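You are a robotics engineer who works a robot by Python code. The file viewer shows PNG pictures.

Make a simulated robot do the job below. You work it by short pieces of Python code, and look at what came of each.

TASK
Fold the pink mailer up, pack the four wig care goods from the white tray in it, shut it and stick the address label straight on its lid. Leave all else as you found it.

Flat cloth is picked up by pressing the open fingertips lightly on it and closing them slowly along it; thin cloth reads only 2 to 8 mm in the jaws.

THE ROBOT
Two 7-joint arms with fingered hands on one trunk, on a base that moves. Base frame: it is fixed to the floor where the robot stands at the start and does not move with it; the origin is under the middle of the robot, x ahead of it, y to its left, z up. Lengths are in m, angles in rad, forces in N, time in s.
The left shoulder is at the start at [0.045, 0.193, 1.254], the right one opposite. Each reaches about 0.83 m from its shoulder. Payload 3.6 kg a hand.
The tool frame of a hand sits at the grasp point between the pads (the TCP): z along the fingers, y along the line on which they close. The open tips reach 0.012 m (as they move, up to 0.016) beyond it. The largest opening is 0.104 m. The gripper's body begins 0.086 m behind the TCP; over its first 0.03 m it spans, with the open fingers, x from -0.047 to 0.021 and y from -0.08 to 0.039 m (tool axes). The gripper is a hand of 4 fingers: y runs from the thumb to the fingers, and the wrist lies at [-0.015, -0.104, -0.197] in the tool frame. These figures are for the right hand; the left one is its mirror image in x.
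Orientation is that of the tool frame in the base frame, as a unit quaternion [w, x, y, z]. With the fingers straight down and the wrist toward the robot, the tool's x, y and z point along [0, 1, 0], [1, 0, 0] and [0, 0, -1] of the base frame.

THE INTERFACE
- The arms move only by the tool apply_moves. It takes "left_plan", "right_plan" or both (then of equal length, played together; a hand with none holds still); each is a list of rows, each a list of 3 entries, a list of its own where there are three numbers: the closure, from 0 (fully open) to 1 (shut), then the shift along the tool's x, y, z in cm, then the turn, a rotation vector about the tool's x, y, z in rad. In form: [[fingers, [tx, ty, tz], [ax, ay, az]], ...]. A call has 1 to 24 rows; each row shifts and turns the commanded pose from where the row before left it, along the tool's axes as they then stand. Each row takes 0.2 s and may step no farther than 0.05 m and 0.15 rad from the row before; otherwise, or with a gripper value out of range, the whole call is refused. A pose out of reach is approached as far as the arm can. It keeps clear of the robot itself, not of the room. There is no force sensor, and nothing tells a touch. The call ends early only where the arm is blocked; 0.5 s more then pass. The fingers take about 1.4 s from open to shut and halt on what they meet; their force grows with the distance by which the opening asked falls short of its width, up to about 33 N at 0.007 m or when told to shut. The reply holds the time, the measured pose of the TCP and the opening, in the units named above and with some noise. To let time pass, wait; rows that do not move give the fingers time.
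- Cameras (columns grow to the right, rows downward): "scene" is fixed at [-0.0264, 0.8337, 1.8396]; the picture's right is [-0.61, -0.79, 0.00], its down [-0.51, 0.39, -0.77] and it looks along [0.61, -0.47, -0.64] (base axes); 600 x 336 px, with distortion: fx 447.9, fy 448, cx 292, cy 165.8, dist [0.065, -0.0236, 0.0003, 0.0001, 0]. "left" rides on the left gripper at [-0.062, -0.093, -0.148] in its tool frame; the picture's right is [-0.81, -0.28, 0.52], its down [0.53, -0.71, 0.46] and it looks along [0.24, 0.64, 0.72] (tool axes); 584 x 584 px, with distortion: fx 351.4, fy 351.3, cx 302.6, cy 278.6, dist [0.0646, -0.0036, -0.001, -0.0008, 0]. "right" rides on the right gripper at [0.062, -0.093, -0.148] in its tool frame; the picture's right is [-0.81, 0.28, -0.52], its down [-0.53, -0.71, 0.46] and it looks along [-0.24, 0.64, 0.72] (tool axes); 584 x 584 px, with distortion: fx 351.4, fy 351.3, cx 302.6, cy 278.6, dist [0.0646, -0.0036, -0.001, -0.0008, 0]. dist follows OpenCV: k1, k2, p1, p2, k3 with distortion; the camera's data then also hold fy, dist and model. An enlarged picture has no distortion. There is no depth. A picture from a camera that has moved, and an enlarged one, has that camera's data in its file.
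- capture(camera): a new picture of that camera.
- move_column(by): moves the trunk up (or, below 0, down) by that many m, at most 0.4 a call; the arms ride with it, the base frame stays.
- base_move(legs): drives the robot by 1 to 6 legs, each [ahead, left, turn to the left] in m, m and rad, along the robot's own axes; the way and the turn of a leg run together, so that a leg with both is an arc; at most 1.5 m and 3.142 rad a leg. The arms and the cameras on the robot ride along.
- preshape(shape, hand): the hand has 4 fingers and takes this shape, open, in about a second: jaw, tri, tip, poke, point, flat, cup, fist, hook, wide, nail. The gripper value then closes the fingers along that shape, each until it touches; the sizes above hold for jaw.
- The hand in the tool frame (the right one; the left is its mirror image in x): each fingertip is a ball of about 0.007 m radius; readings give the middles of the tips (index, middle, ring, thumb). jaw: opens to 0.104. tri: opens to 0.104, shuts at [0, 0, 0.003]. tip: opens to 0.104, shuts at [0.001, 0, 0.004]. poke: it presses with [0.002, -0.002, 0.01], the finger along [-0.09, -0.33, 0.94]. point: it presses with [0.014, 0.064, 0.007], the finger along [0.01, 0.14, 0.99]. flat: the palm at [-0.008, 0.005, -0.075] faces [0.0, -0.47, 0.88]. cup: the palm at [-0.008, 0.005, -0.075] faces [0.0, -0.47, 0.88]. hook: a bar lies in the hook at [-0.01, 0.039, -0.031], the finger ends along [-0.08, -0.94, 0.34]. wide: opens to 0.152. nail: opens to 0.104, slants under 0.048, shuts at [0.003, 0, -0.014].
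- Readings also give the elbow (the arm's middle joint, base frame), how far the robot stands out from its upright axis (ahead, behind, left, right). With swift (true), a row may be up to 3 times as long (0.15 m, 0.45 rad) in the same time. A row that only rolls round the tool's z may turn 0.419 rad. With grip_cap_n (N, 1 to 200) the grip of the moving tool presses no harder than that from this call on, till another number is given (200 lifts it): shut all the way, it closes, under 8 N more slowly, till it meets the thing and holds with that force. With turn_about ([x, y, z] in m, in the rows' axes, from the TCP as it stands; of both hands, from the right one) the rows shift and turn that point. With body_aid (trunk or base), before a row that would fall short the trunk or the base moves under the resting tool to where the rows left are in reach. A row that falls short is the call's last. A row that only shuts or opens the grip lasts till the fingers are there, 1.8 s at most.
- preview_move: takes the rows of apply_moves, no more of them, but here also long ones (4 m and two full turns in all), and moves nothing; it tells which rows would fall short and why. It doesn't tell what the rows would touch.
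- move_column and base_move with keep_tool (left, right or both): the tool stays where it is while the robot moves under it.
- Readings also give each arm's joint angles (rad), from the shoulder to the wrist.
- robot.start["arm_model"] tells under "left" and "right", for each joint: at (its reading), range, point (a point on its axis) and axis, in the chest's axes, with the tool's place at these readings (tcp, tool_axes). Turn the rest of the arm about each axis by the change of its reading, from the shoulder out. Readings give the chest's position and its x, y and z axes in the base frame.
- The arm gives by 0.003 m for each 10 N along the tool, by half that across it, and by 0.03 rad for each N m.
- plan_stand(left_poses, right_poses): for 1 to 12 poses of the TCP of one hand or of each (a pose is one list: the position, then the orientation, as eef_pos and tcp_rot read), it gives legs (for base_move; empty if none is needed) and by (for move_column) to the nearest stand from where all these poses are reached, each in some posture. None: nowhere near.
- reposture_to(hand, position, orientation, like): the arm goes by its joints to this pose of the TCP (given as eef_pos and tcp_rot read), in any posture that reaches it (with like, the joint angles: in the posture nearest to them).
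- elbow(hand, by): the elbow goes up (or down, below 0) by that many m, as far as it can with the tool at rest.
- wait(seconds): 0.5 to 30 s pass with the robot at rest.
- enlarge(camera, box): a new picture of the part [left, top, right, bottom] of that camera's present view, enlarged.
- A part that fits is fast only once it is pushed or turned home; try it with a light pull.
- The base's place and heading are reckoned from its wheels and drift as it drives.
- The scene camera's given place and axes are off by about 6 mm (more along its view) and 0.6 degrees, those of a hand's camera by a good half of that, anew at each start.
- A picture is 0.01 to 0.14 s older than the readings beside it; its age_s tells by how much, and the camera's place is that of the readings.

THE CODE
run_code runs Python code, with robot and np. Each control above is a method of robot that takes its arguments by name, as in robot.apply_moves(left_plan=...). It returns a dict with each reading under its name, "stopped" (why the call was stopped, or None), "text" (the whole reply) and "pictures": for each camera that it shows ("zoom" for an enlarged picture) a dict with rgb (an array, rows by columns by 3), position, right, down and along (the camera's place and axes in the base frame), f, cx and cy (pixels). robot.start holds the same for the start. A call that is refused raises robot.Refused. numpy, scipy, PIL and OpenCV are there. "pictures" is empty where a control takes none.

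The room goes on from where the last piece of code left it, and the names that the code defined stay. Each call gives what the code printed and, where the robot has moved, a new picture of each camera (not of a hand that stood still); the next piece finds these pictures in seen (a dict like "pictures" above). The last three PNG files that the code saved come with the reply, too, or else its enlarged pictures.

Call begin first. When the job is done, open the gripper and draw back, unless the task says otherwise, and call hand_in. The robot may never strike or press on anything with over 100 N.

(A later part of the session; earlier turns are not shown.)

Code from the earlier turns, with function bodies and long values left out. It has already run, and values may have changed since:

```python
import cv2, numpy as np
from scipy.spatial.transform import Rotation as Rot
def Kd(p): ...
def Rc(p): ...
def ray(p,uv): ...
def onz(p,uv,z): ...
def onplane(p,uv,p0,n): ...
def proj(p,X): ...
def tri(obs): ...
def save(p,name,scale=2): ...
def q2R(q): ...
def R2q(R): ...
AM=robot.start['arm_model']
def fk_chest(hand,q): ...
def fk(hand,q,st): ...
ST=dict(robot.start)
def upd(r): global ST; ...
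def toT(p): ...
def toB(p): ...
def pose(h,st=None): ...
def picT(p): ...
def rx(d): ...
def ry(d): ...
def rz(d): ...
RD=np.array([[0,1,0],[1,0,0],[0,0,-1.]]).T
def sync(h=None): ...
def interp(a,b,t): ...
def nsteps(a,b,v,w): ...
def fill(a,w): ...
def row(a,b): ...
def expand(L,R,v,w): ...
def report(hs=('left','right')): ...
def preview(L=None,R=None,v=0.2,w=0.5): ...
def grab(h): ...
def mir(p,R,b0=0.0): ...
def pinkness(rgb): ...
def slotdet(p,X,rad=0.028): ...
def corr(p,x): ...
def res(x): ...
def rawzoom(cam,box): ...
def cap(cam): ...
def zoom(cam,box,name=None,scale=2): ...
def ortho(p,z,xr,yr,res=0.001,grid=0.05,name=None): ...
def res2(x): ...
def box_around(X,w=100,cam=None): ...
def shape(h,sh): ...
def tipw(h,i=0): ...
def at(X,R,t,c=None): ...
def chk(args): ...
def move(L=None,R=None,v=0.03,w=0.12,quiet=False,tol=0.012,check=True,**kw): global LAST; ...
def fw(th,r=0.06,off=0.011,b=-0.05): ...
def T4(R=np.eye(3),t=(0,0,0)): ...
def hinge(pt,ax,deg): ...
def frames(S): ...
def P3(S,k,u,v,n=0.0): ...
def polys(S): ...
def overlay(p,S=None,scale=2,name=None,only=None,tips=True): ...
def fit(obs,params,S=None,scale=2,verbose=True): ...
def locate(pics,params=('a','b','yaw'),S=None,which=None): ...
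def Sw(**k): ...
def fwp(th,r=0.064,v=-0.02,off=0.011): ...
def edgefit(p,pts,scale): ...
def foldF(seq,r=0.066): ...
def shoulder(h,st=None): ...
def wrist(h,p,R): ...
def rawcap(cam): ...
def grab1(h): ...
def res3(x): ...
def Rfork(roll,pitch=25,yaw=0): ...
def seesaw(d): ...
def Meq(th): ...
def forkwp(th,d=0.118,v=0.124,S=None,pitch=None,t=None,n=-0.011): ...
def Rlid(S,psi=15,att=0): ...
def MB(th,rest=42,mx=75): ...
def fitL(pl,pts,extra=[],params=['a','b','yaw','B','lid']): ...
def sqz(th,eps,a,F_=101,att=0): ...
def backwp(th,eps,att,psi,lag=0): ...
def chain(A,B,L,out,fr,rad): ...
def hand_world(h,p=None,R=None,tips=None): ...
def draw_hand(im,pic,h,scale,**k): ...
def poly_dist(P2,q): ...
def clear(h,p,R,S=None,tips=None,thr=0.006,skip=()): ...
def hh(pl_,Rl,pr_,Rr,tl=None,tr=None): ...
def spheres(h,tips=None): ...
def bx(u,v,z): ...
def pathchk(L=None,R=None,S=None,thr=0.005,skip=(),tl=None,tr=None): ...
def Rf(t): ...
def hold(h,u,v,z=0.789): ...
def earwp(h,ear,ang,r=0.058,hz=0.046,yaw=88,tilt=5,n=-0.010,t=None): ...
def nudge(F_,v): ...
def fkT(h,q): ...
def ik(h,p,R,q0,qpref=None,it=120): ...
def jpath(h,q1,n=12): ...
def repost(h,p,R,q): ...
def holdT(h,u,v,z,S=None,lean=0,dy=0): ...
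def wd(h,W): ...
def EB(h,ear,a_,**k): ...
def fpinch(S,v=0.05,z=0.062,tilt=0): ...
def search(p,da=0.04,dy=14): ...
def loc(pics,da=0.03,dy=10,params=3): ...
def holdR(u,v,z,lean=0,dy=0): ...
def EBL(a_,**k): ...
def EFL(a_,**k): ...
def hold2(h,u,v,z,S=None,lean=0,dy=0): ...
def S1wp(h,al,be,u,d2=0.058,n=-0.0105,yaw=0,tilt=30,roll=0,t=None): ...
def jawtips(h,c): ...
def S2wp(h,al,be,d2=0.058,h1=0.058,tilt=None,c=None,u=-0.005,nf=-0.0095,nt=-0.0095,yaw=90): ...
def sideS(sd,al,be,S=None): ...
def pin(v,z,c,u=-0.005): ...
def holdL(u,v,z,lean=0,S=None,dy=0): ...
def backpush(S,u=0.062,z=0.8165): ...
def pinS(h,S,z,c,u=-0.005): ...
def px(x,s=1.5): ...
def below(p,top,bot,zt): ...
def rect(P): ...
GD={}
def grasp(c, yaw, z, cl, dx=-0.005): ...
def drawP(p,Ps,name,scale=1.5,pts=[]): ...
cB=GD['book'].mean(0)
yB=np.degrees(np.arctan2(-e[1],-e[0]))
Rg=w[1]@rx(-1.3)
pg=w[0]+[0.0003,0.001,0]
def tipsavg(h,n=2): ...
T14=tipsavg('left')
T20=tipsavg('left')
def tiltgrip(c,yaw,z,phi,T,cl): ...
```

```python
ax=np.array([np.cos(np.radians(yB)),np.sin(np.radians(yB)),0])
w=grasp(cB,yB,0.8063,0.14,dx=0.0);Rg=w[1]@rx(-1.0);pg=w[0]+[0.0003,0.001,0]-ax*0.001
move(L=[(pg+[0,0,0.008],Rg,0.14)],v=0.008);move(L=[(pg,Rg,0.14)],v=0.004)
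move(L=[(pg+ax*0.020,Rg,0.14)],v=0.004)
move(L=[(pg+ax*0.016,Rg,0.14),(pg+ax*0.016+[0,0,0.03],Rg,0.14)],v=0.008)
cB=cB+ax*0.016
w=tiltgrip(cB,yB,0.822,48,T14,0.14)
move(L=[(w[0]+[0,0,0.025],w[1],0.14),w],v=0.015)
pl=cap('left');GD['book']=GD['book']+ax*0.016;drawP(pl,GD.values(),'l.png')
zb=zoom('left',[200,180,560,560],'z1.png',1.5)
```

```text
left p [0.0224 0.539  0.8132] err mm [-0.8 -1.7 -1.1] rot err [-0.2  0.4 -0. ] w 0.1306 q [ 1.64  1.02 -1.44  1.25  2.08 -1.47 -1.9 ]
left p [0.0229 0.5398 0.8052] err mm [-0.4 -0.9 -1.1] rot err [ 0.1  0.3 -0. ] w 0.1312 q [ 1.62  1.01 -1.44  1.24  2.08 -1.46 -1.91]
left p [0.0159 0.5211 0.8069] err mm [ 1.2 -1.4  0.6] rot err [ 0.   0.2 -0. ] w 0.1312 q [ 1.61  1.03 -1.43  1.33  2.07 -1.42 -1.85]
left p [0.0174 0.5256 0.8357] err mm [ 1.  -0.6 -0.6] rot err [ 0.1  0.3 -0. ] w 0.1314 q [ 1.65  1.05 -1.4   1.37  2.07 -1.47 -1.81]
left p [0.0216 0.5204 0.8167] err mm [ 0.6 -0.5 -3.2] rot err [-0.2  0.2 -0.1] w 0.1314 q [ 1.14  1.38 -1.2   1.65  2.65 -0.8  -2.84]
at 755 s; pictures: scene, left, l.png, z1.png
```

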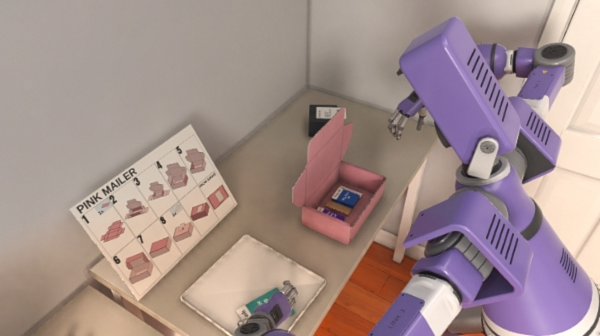

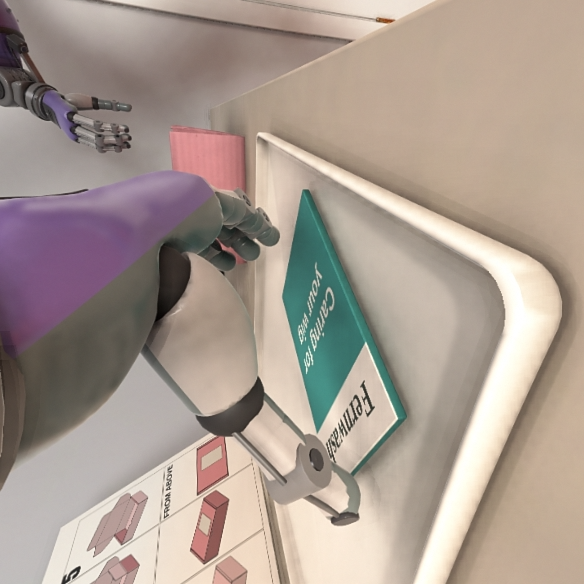

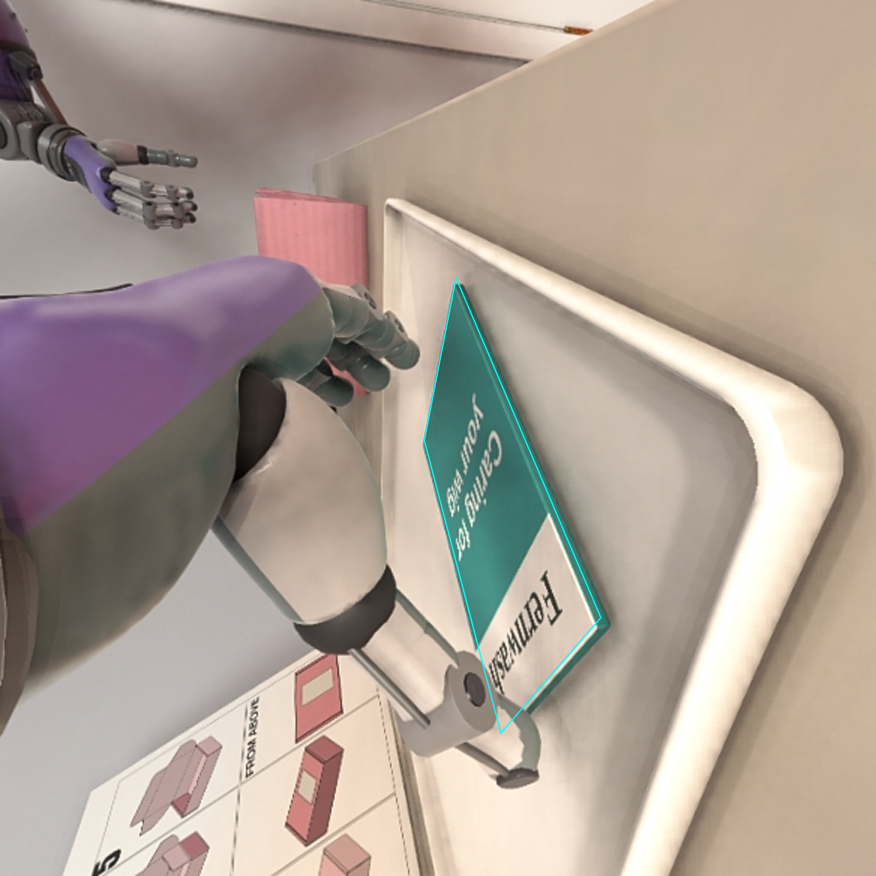

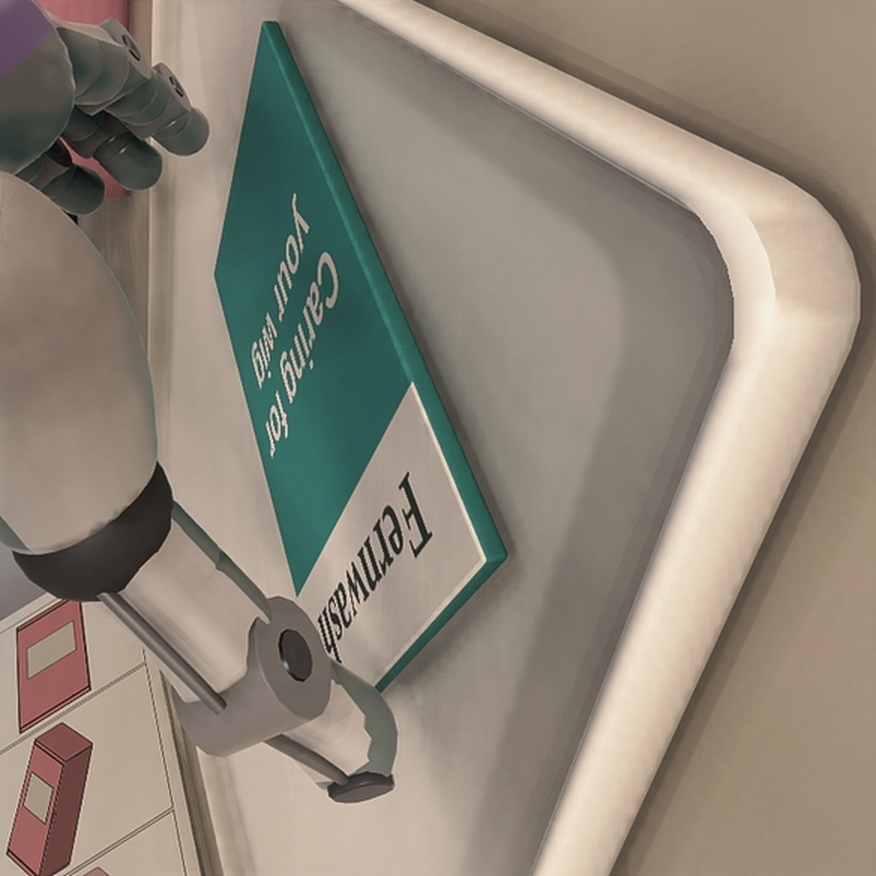

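```python
print(below(zb,(485,561),(507,555),0.8068),below(zb,(485,561),(507,555),0.806))
Fb_=lambda X: rz(-yB)@(X-np.array([cB[0],cB[1],0.803]))
def tipsB(): return np.round([Fb_(tipw('left',i))*1000 for i in (0,3)],1).tolist()
cB=cB-ax*0.0005
for z in (0.817,0.8145,0.813,0.8115):
    w=tiltgrip(cB,yB,z,48,T14,0.14);move(L=[w],v=0.002,quiet=True);upd(robot.wait(seconds=0.5))
    print(z,tipsB(),np.round((pose('left')[0]-w[0])*1000,1),np.round(np.degrees(Rot.from_matrix(pose('left')[1]@w[1].T).as_rotvec()),2))
zb=zoom('left',[200,180,560,560],'z1.png',1.5)
```

```text
(np.float64(0.8034), np.float64(1.1)) (np.float64(0.8026), np.float64(1.0))
0.817 [[74.0, 1.9, 12.6], [-70.9, 2.1, 11.7]] [ 1.1 -2.  -1.6] [-0.2   0.22 -0.1 ]
0.8145 [[73.8, 0.8, 11.1], [-71.1, 1.2, 10.6]] [ 0.3 -1.3 -0.4] [-0.06  0.16 -0.16]
0.813 [[74.3, 0.0, 8.0], [-70.9, 0.4, 7.4]] [-0.8 -1.4 -1.9] [-0.07 -0.   -0.01]
0.8115 [[72.8, 0.2, 7.2], [-72.6, 0.9, 7.8]] [ 0.1 -0.2 -1.1] [-0.02 -0.02 -0.11]
at 760 s; pictures: scene, left, z1.png
```

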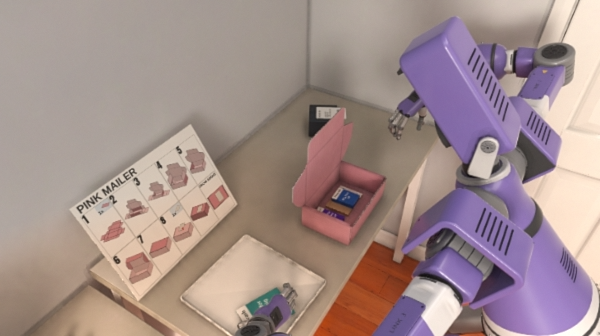

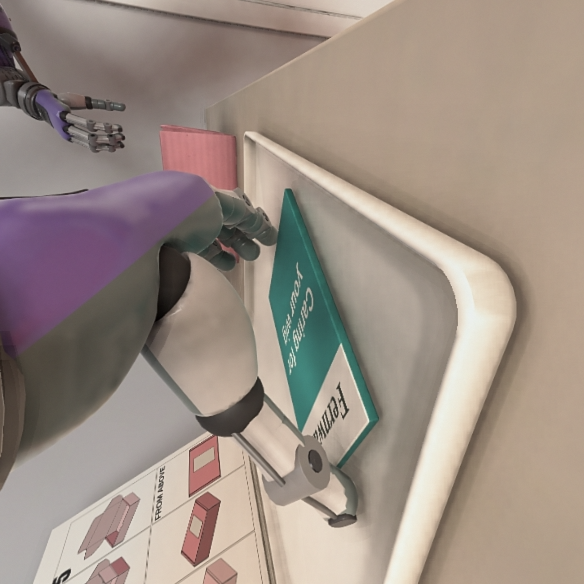

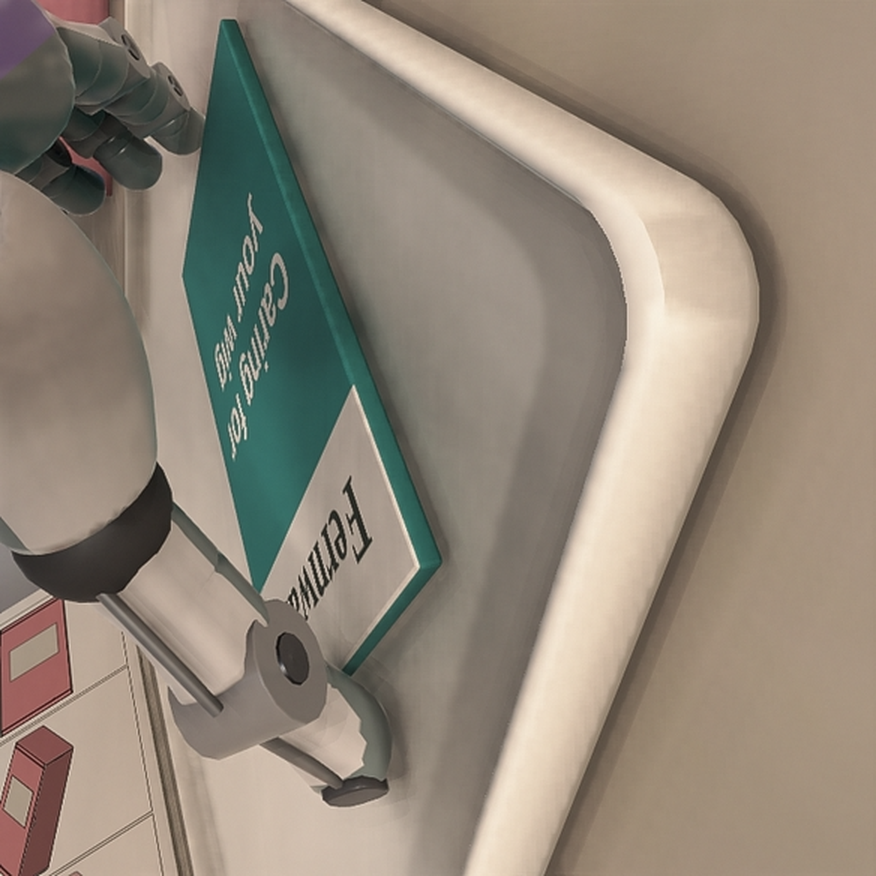

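```python
w=tiltgrip(cB,yB,0.8108,48,T20,0.2)
move(L=[w],v=0.001,grip_cap_n=20);upd(robot.wait(seconds=0.7));print(tipsB(),ST['left_width'])
zoom('left',[200,180,560,560],'z1.png',1.5)
move(L=[(None,None,0.235)],grip_cap_n=8);upd(robot.wait(seconds=0.7));print(tipsB(),ST['left_width'])
move(L=[(w[0]+[0,0,0.008],w[1],0.235)],v=0.002);print(tipsB(),ST['left_width'])
zoom('left',[200,180,560,560],'z2.png',1.5)
```

```text
left p [0.0189 0.5215 0.8125] err mm [-0.2 -1.4  1.2] rot err [-0.1 -0.1  0.3] w 0.1171 q [ 0.82  1.34 -0.82  1.64  2.53 -0.84 -2.77]
[[66.5, 0.2, 9.7], [-64.8, 0.3, 7.9]] 0.1212
left p [0.02   0.5219 0.813 ] err mm [ 0.8 -1.   1.7] rot err [-0.2  0.   0.4] w 0.1154 q [ 0.82  1.34 -0.82  1.64  2.53 -0.84 -2.77]
[[66.4, 3.3, 11.0], [-60.7, 3.7, 9.6]] 0.1158
left p [0.0203 0.5209 0.8182] err mm [ 1.2 -2.  -1.1] rot err [-0.   0.2  0.4] w 0.1182 q [ 0.74  1.32 -0.7   1.65  2.48 -0.86 -2.72]
[[66.2, 2.1, 12.6], [-64.2, 2.3, 13.6]] 0.1182
at 765 s; pictures: scene, left, z1.png, z2.png
```

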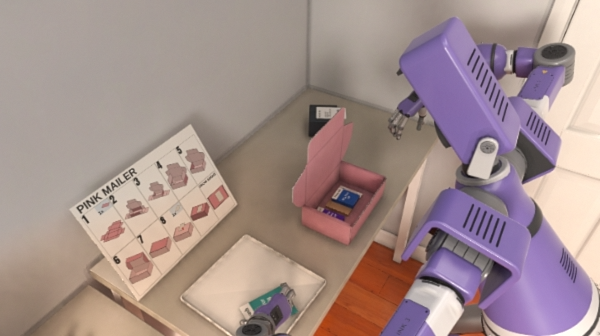

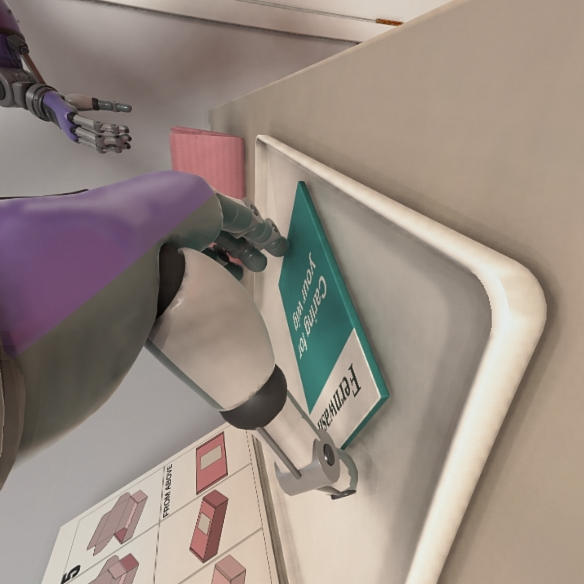

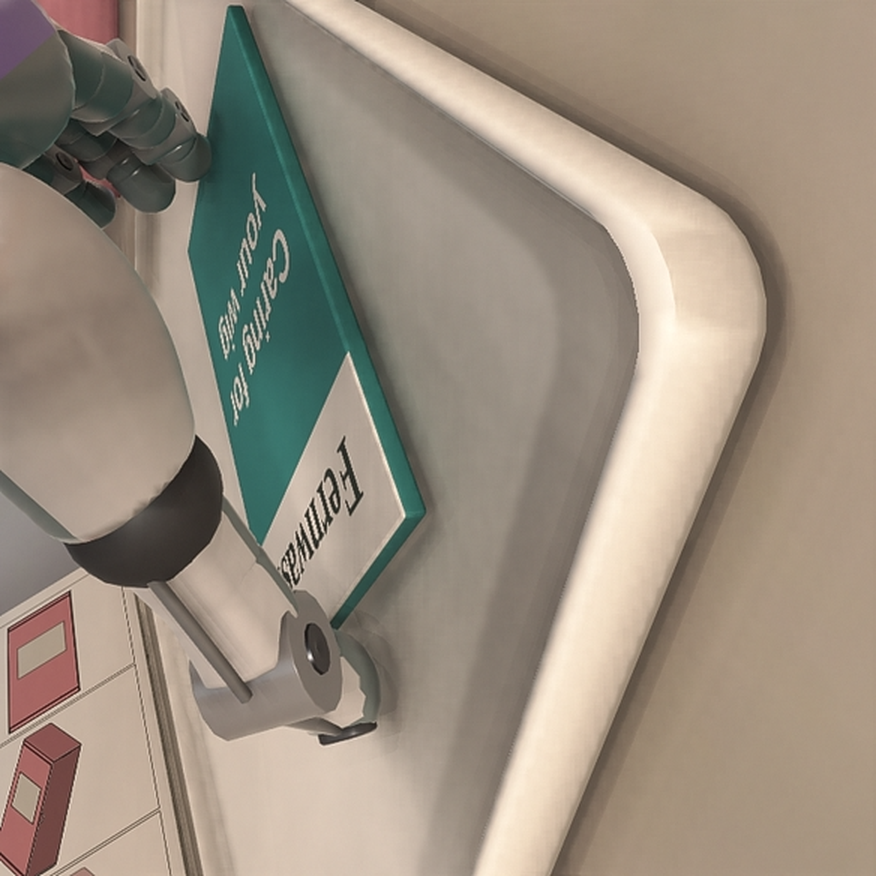

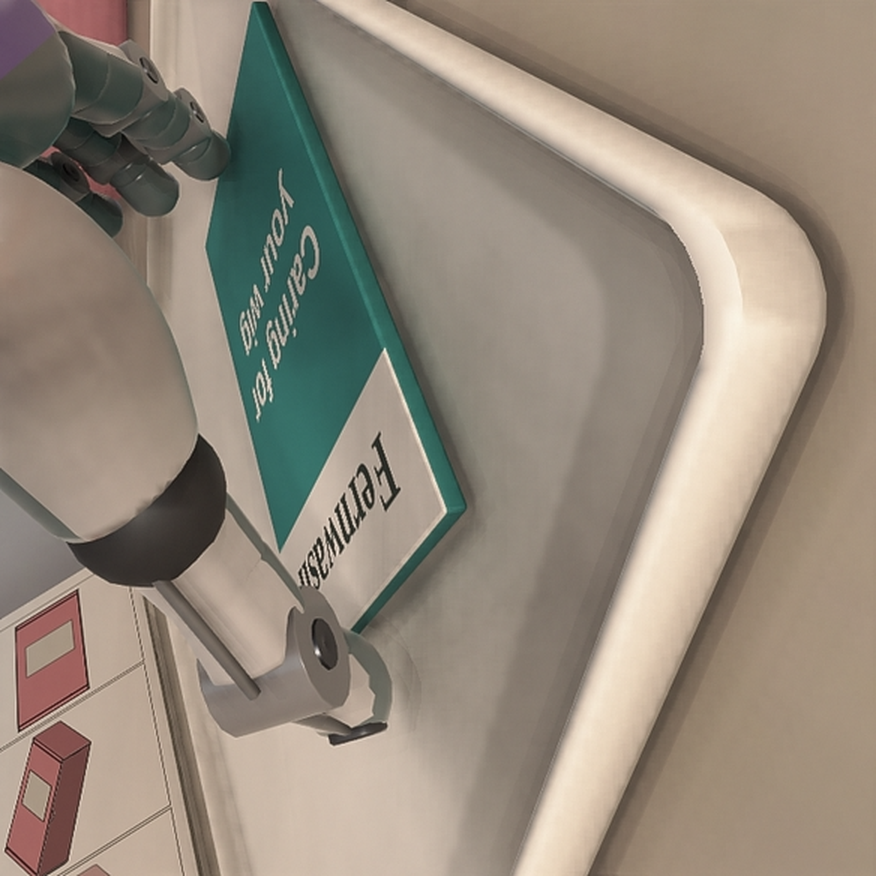

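```python
move(L=[(w[0]+[0,0,0.06],w[1],0.14)],v=0.02,grip_cap_n=200)
move(L=[(np.array([0.03,0.58,0.90]),rz(-95)@RD,0.14)])
shape('left','jaw')
upd(robot.base_move(legs=[[0.0,0.08,0]],keep_tool='left'));sync()
move(L=[(None,None,0.1)],R=[(np.array([-0.07,0.1,0.99]),rz(60)@RD,0.1),(np.array([-0.05,0.38,0.93]),rz(65)@RD,0.1)],grip_cap_n=200)
TL=tipsavg('left');TR_=np.array(ST['right_fingertips']);print(TL,TR_,shoulder('left'))
pl=cap('left');pr=cap('right');drawP(pl,GD.values(),'l.png');drawP(pr,GD.values(),'r.png')
```

```text
left p [0.0205 0.5201 0.8702] err mm [ 1.3 -2.8 -1.1] rot err [0.1 0.1 0.3] w 0.1313 q [ 0.74  1.43 -0.65  1.76  2.51 -0.86 -2.63]
left p [0.0294 0.5787 0.8997] err mm [-0.6 -1.3 -0.3] rot err [0.3 0.4 0.3] w 0.1318 q [ 1.35  1.13 -0.78  1.39  1.91 -1.6  -1.48]
left p [0.0312 0.5781 0.899 ] err mm [ 1.  -0.6  0.9] rot err [0. 0. 0.] w 0.0947 q [ 1.37  1.08 -0.84  1.6   1.88 -1.48 -1.26]
right p [-0.0478  0.3808  0.9292] err mm [ 2.2  0.8 -0.8] rot err [-0.3 -0.   0.1] w 0.0929 q [ 1.35  0.34 -0.99  2.17  0.9  -1.53  0.3 ]
[[-0.0063  0.0539  0.0035]
 [ 0.011   0.0543  0.0039]
 [ 0.0272  0.055  -0.0002]
 [ 0.0002 -0.0547  0.0029]] [[ 0.0056  0.0538  0.0036]
 [-0.0124  0.0536  0.0038]
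 [-0.028   0.0546 -0.0002]
 [ 0.0001 -0.0545  0.0032]] [-0.3623  0.4983  1.1673]
at 777 s; pictures: scene, right, left, l.png, r.png
```

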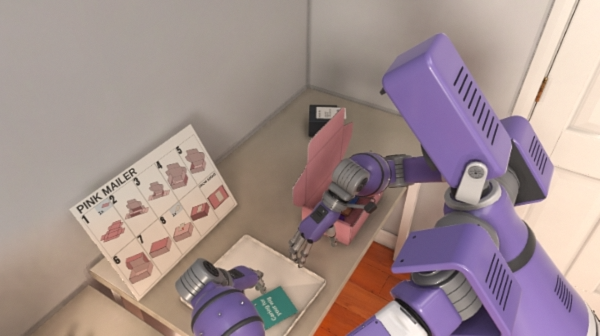

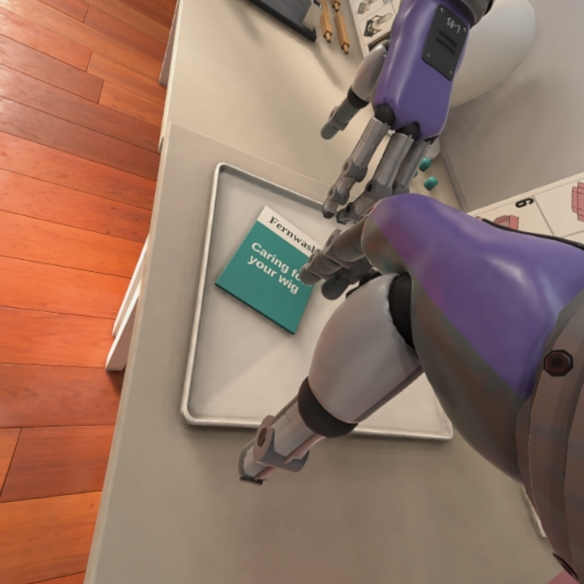

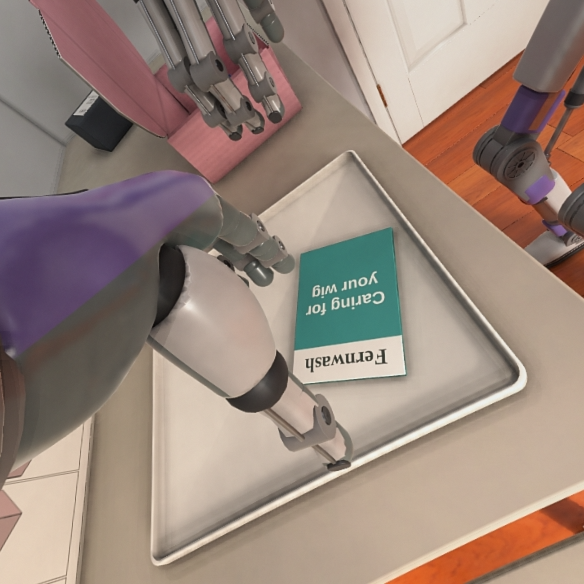

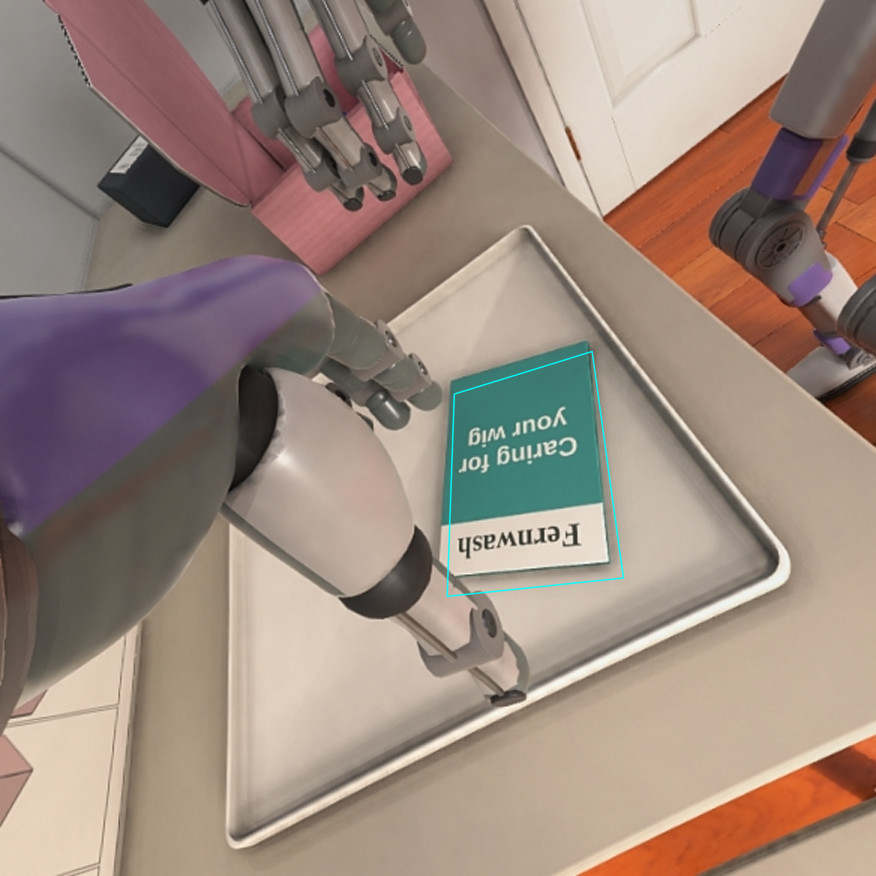

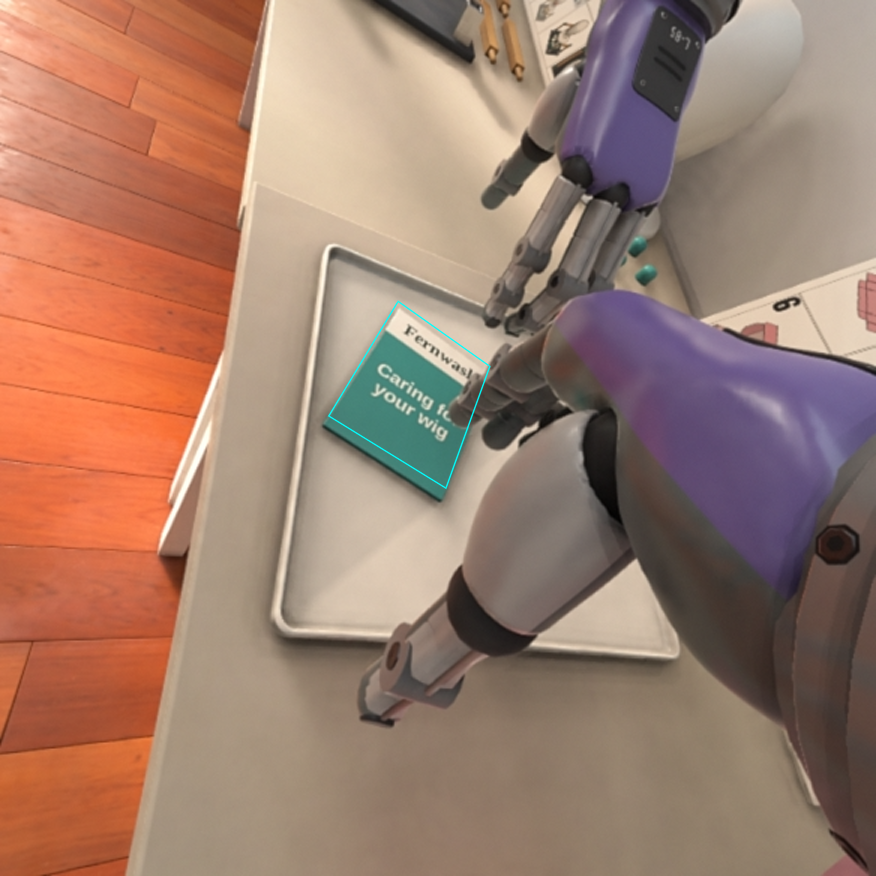

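```python
A,B_,D_=[onz(pl,px(x),0.8065) for x in [(588,342),(609,562),(451,381)]];P1=rect([A,B_,B_+D_-A,D_])
A,B_,D_=[onz(pr,px(x),0.8065) for x in [(323,425),(398,305),(442,497)]];P2_=rect([A,B_,B_+D_-A,D_])
print(tri([(pl,px((526,230))),(pr,px((280,631)))]),tri([(pl,px((785,577))),(pr,px((332,248)))]))
GD['book']=(P1+P2_)/2;cB=GD['book'].mean(0);e=GD['book'][1]-GD['book'][0];yA=np.degrees(np.arctan2(e[1],e[0]));print(cB,yA)
def nailpose(h,c,yaw,dist,z,roll=13,dx=0.0):
    # yaw: direction of booklet's long axis (toward left end)
    sg=1 if h=='left' else -1;T=TL if h=='left' else TR_
    ax=np.array([np.cos(np.radians(yaw)),np.sin(np.radians(yaw)),0]);fw=np.array([ax[1],-ax[0],0])
    R=rz(yaw-180 if h=='left' else yaw)@ry(roll)@RD
    X=np.array([c[0],c[1],z])+sg*dist*ax+dx*fw
    return at(X,R,(T[0]+T[1])/2,0.1)
for h,T in (('left',TL),('right',TR_)):
    w=nailpose(h,cB,yA,0.078,0.81);print(h,np.round([w[0]+w[1]@t for t in T],4),'wrist',w[0]+w[1]@np.array([0.015 if h=='left' else -0.015,-0.104,-0.197]))
wl,wr_=nailpose('left',cB,yA,0.070,0.81),nailpose('right',cB,yA,0.070,0.81);print(hh(wl[0],wl[1],wr_[0],wr_[1],TL,TR_))
```

```text
c [0.0153 0.5147 0.8065] e1 0.1231 @62.9 e2 0.0898 @-27.7
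[[-0.0524, 0.4807], [0.0036, 0.5904], [0.083, 0.5486], [0.027, 0.4389]]
c [0.0141 0.5188 0.8065] e1 0.1277 @63.9 e2 0.0883 @-25.2
[[-0.0539, 0.4803], [0.0022, 0.595], [0.0821, 0.5574], [0.026, 0.4427]]
(array([-0.0712,  0.3647,  0.8061]), [0.0003, 0.0003]) (array([-0.0489,  0.6289,  0.8069]), [0.001, 0.001])
[0.0147 0.5167 0.8065] 63.454330185474106
left [[0.0419 0.5905 0.8102]
 [0.0572 0.5825 0.8098]
 [0.071  0.5738 0.8136]
 [0.0949 0.6822 0.8353]] wrist [0.1096 0.6783 1.0411]
right [[-0.0281  0.4511  0.8101]
 [-0.0121  0.4428  0.8099]
 [ 0.0026  0.4375  0.8136]
 [-0.0703  0.3543  0.8348]] wrist [-0.0583  0.3447  1.041 ]
f1_3-f1_3 96
at 777 s; pictures: none, as the robot has not moved
```

```python
for zt in (0.806,0.809,0.812,0.815):
    print(zt,[onz(pl,px(x),zt)[:2].round(4).tolist() for x in [(560,268),(660,402),(760,530)]],[onz(pr,px(x),zt)[:2].round(4).tolist() for x in [(281,590),(300,430),(323,280)]])
NL=lambda d,z,c=None,y=None: nailpose('left',cB if c is None else c,yA if y is None else y,d,z)
NR=lambda d,z,c=None,y=None: nailpose('right',cB if c is None else c,yA if y is None else y,d,z)
move(L=[NL(0.08,0.86),NL(0.08,0.822)],R=[NR(0.08,0.86),NR(0.08,0.822)],v=0.02)
def tB(): 
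    return {h:np.round([rz(-yA)@(tipw(h,i)-np.array([cB[0],cB[1],0.803]))*1000 for i in (0,1)],1).tolist() for h in ('left','right')}
for z in (0.814,0.8115,0.8095):
    move(L=[NL(0.08,z)],R=[NR(0.08,z)],v=0.003,quiet=True);print(z,tB())
zoom('left',[200,140,440,380],'z1.png',1.5);zoom('right',[180,140,420,380],'z2.png',1.5)
```

```text
0.806 [[-0.0696, 0.4171], [-0.0587, 0.5381], [-0.0529, 0.6104]] [[-0.0723, 0.3836], [-0.0673, 0.4746], [-0.0558, 0.5964]]
0.809 [[-0.069, 0.4204], [-0.0583, 0.5399], [-0.0525, 0.6113]] [[-0.0731, 0.383], [-0.0682, 0.4729], [-0.0568, 0.5934]]
0.812 [[-0.0684, 0.4238], [-0.0578, 0.5417], [-0.0521, 0.6122]] [[-0.0739, 0.3823], [-0.069, 0.4713], [-0.0578, 0.5905]]
0.815 [[-0.0678, 0.4272], [-0.0574, 0.5435], [-0.0517, 0.6131]] [[-0.0747, 0.3817], [-0.0699, 0.4696], [-0.0588, 0.5875]]
left p [0.071  0.6344 0.8383] err mm [-0.6 -1.4  0.5] rot err [-0.1 -0.2 -0. ] w 0.0947 q [ 1.47  0.89 -0.95  1.26  1.6  -1.66 -1.76]
right p [-0.0466  0.3991  0.8383] err mm [ 0.5 -1.5  0.6] rot err [0.1 0.  0. ] w 0.0929 q [ 1.32  0.21 -1.17  1.9   0.78 -1.53  0.28]
0.814 {'left': [[79.5, 8.7, 11.2], [79.3, -8.6, 10.8]], 'right': [[-79.9, 8.7, 11.2], [-80.1, -9.3, 11.0]]}
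0.8115 {'left': [[79.6, 7.9, 9.1], [79.1, -9.2, 9.1]], 'right': [[-81.2, 7.1, 8.0], [-82.1, -9.1, 7.5]]}
0.8095 {'left': [[78.9, 7.0, 8.1], [78.7, -10.3, 9.0]], 'right': [[-78.5, 7.3, 9.5], [-80.0, -9.5, 10.1]]}
at 781 s; pictures: scene, right, left, z1.png, z2.png
```

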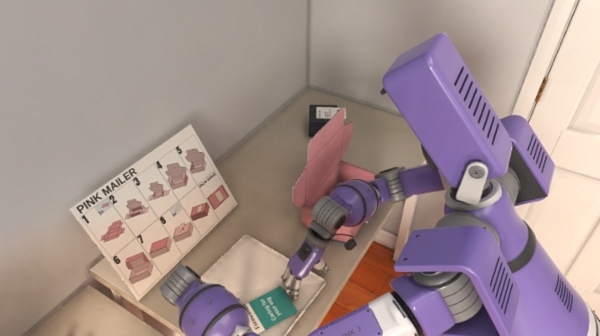

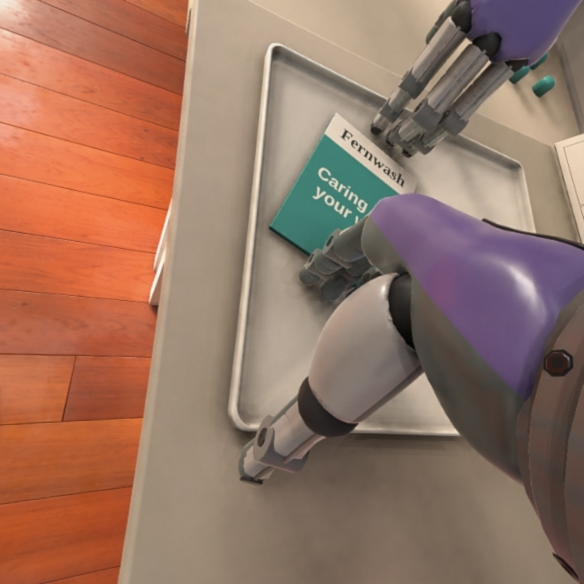

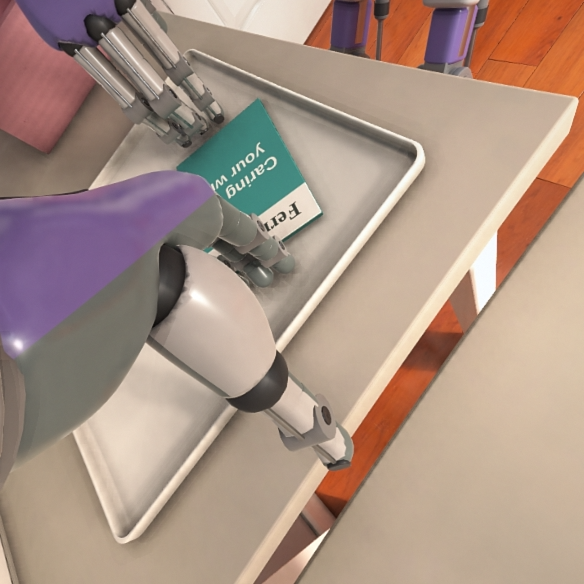

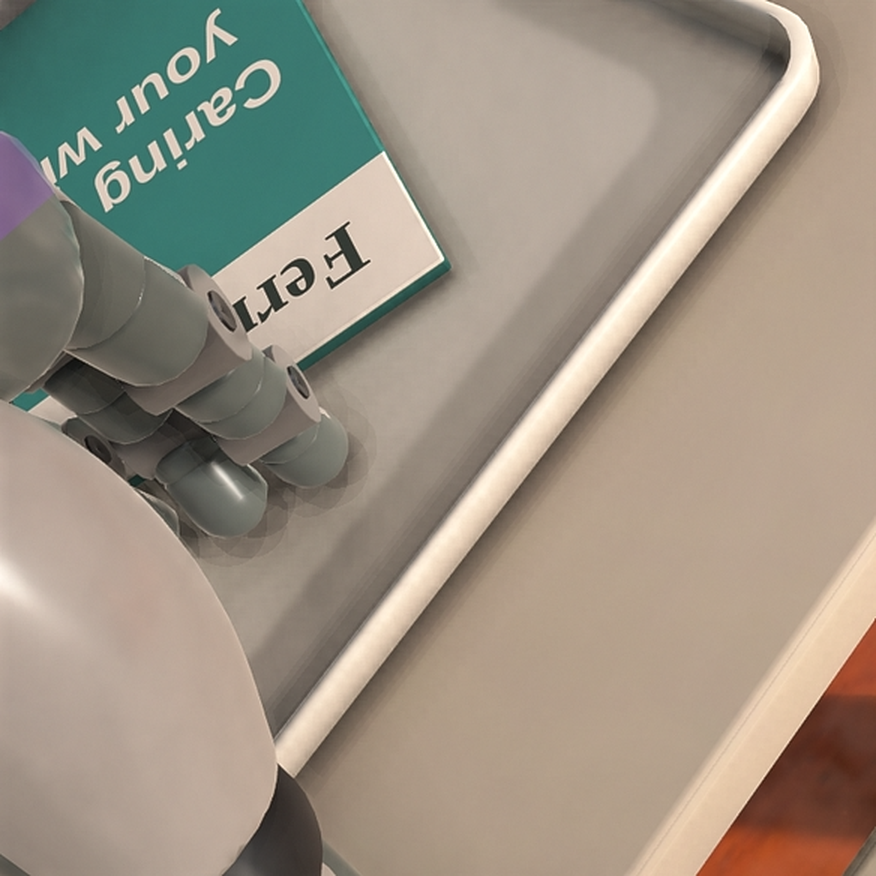

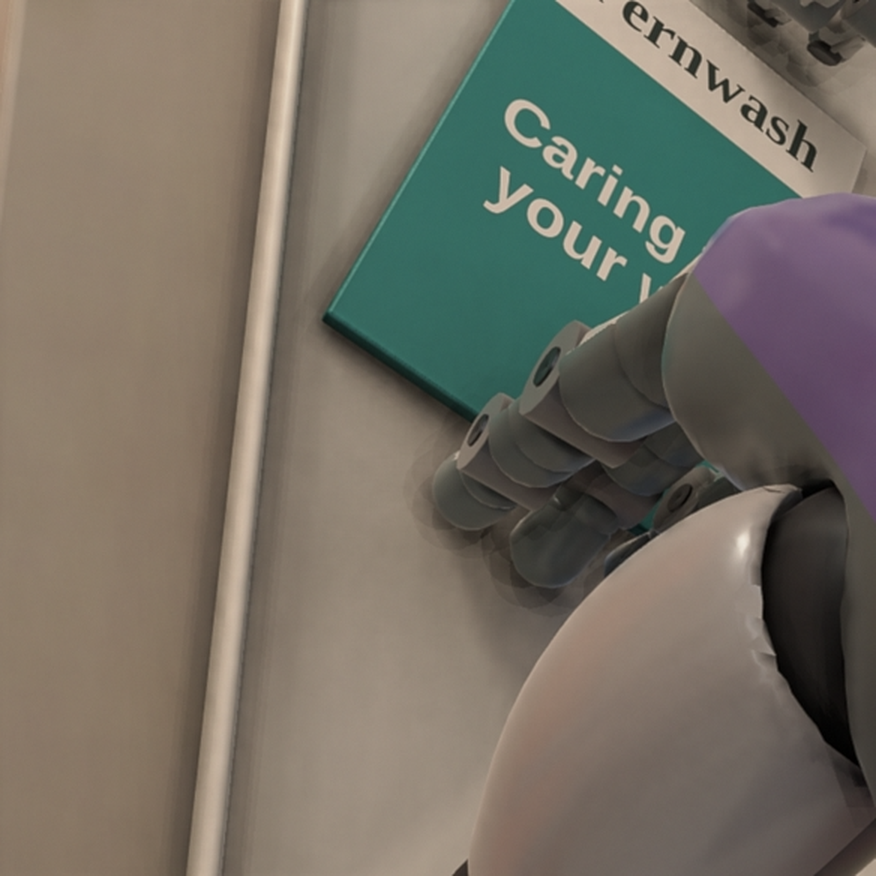

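```python
for d in (0.074,0.0705,0.068,0.066):
    move(L=[NL(d,0.8108)],R=[NR(d,0.8108)],v=0.002,quiet=True);upd(robot.wait(seconds=0.5));print(d,tB(),ST['left_fingertips'][0],ST['right_fingertips'][0])
zoom('left',[150,70,270,190],'z1.png',1.5);zoom('right',[335,90,435,190],'z2.png',1.5)
```

```text
0.074 {'left': [[73.3, 7.3, 9.0], [72.8, -10.4, 8.8]], 'right': [[-74.0, 6.9, 9.5], [-72.7, -9.3, 9.3]]} [-0.0063, 0.0539, 0.0035] [0.0056, 0.0538, 0.0036]
0.0705 {'left': [[69.3, 7.0, 9.1], [69.1, -10.9, 9.8]], 'right': [[-71.6, 6.2, 9.7], [-71.9, -10.6, 9.6]]} [-0.0063, 0.0539, 0.0035] [0.0056, 0.0538, 0.0036]
0.068 {'left': [[68.2, 7.9, 9.1], [67.0, -8.2, 9.2]], 'right': [[-67.7, 8.7, 9.2], [-68.9, -8.3, 9.4]]} [-0.0055, 0.0533, 0.004] [0.0056, 0.0538, 0.0036]
0.066 {'left': [[67.7, 7.2, 7.0], [67.2, -10.3, 7.4]], 'right': [[-67.9, 7.9, 9.9], [-68.1, -8.9, 9.6]]} [-0.0061, 0.0529, 0.0053] [0.0054, 0.0527, 0.0034]
at 787 s; pictures: scene, right, left, z1.png, z2.png
```

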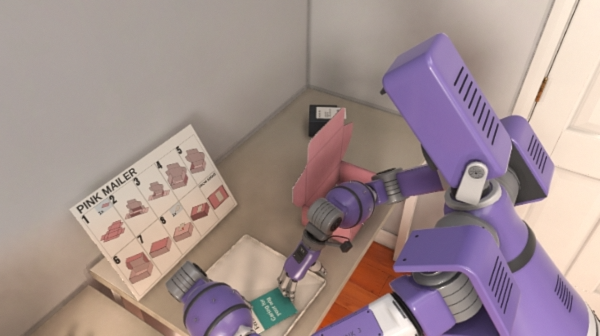

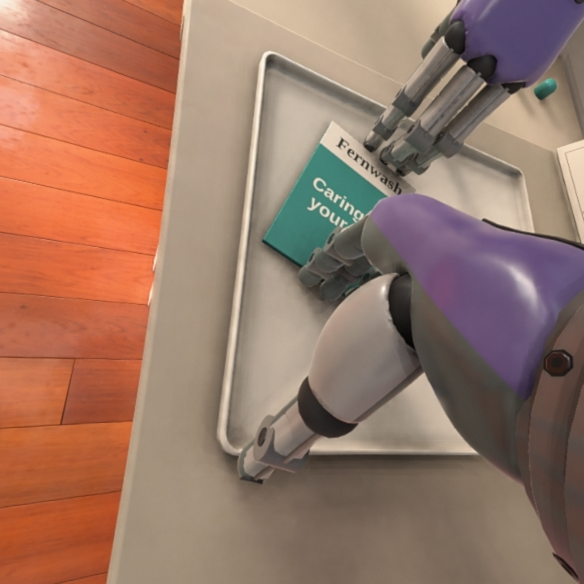

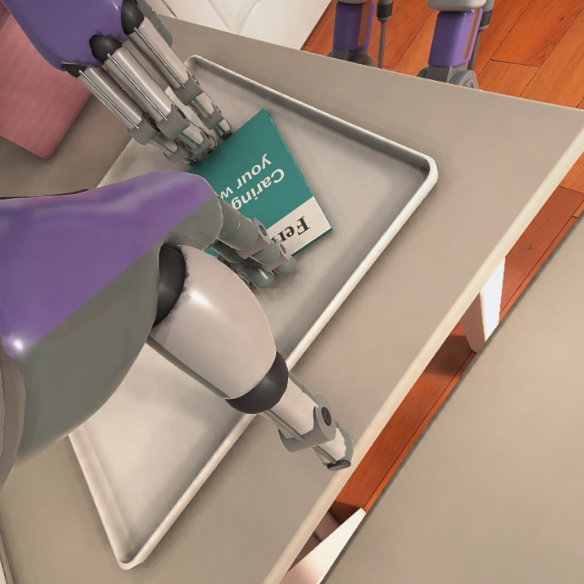

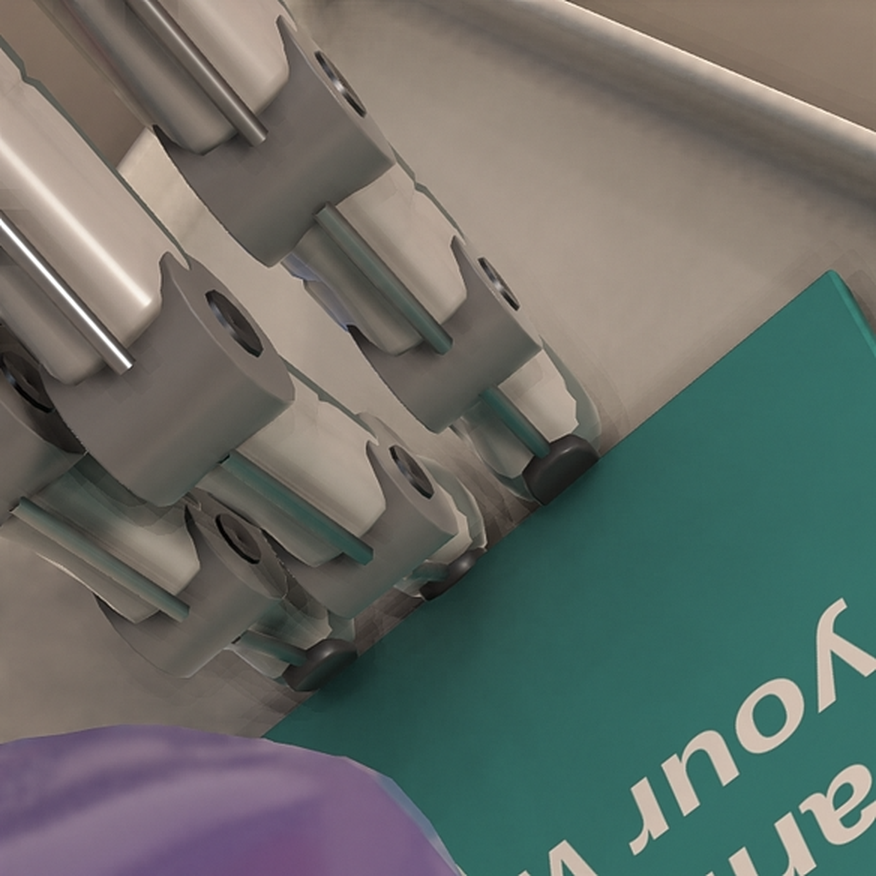

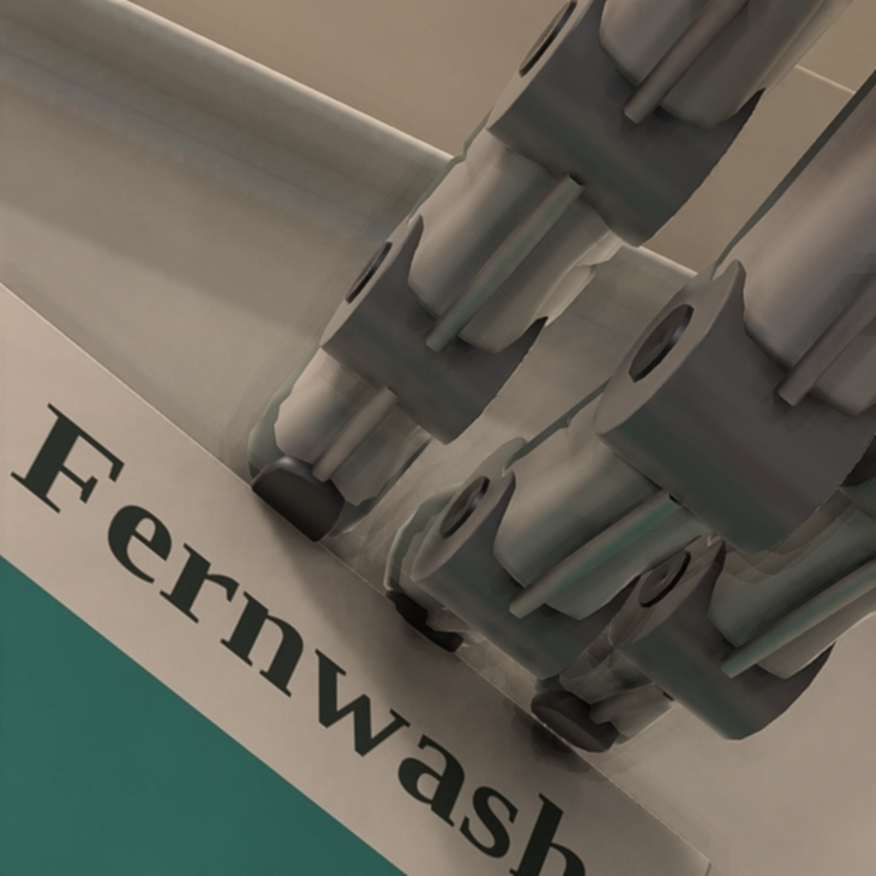

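```python
move(L=[NL(0.0652,0.8115),NL(0.0652,0.821)],R=[NR(0.0652,0.8115),NR(0.0652,0.821)],v=0.002);print(tB())
pl=cap('left');drawP(pl,[GD['book'],GD['book']+[0,0,0.01]],'l.png');zoom('right',[335,90,435,190],'z2.png',1.5)
```

```text
left p [0.0655 0.623  0.8379] err mm [0.6 0.5 1.1] rot err [-0.1 -0.3 -0. ] w 0.0963 q [ 1.44  0.9  -0.94  1.33  1.6  -1.65 -1.71]
right p [-0.0392  0.413   0.8367] err mm [ 1.3 -0.9  0. ] rot err [ 0.1 -0.1  0.1] w 0.0952 q [ 1.33  0.17 -1.17  1.84  0.78 -1.53  0.27]
{'left': [[65.9, 8.0, 19.4], [66.3, -8.6, 19.0]], 'right': [[-70.0, 8.5, 17.6], [-64.5, -8.8, 17.5]]}
at 788 s; pictures: scene, right, left, l.png, z2.png
```

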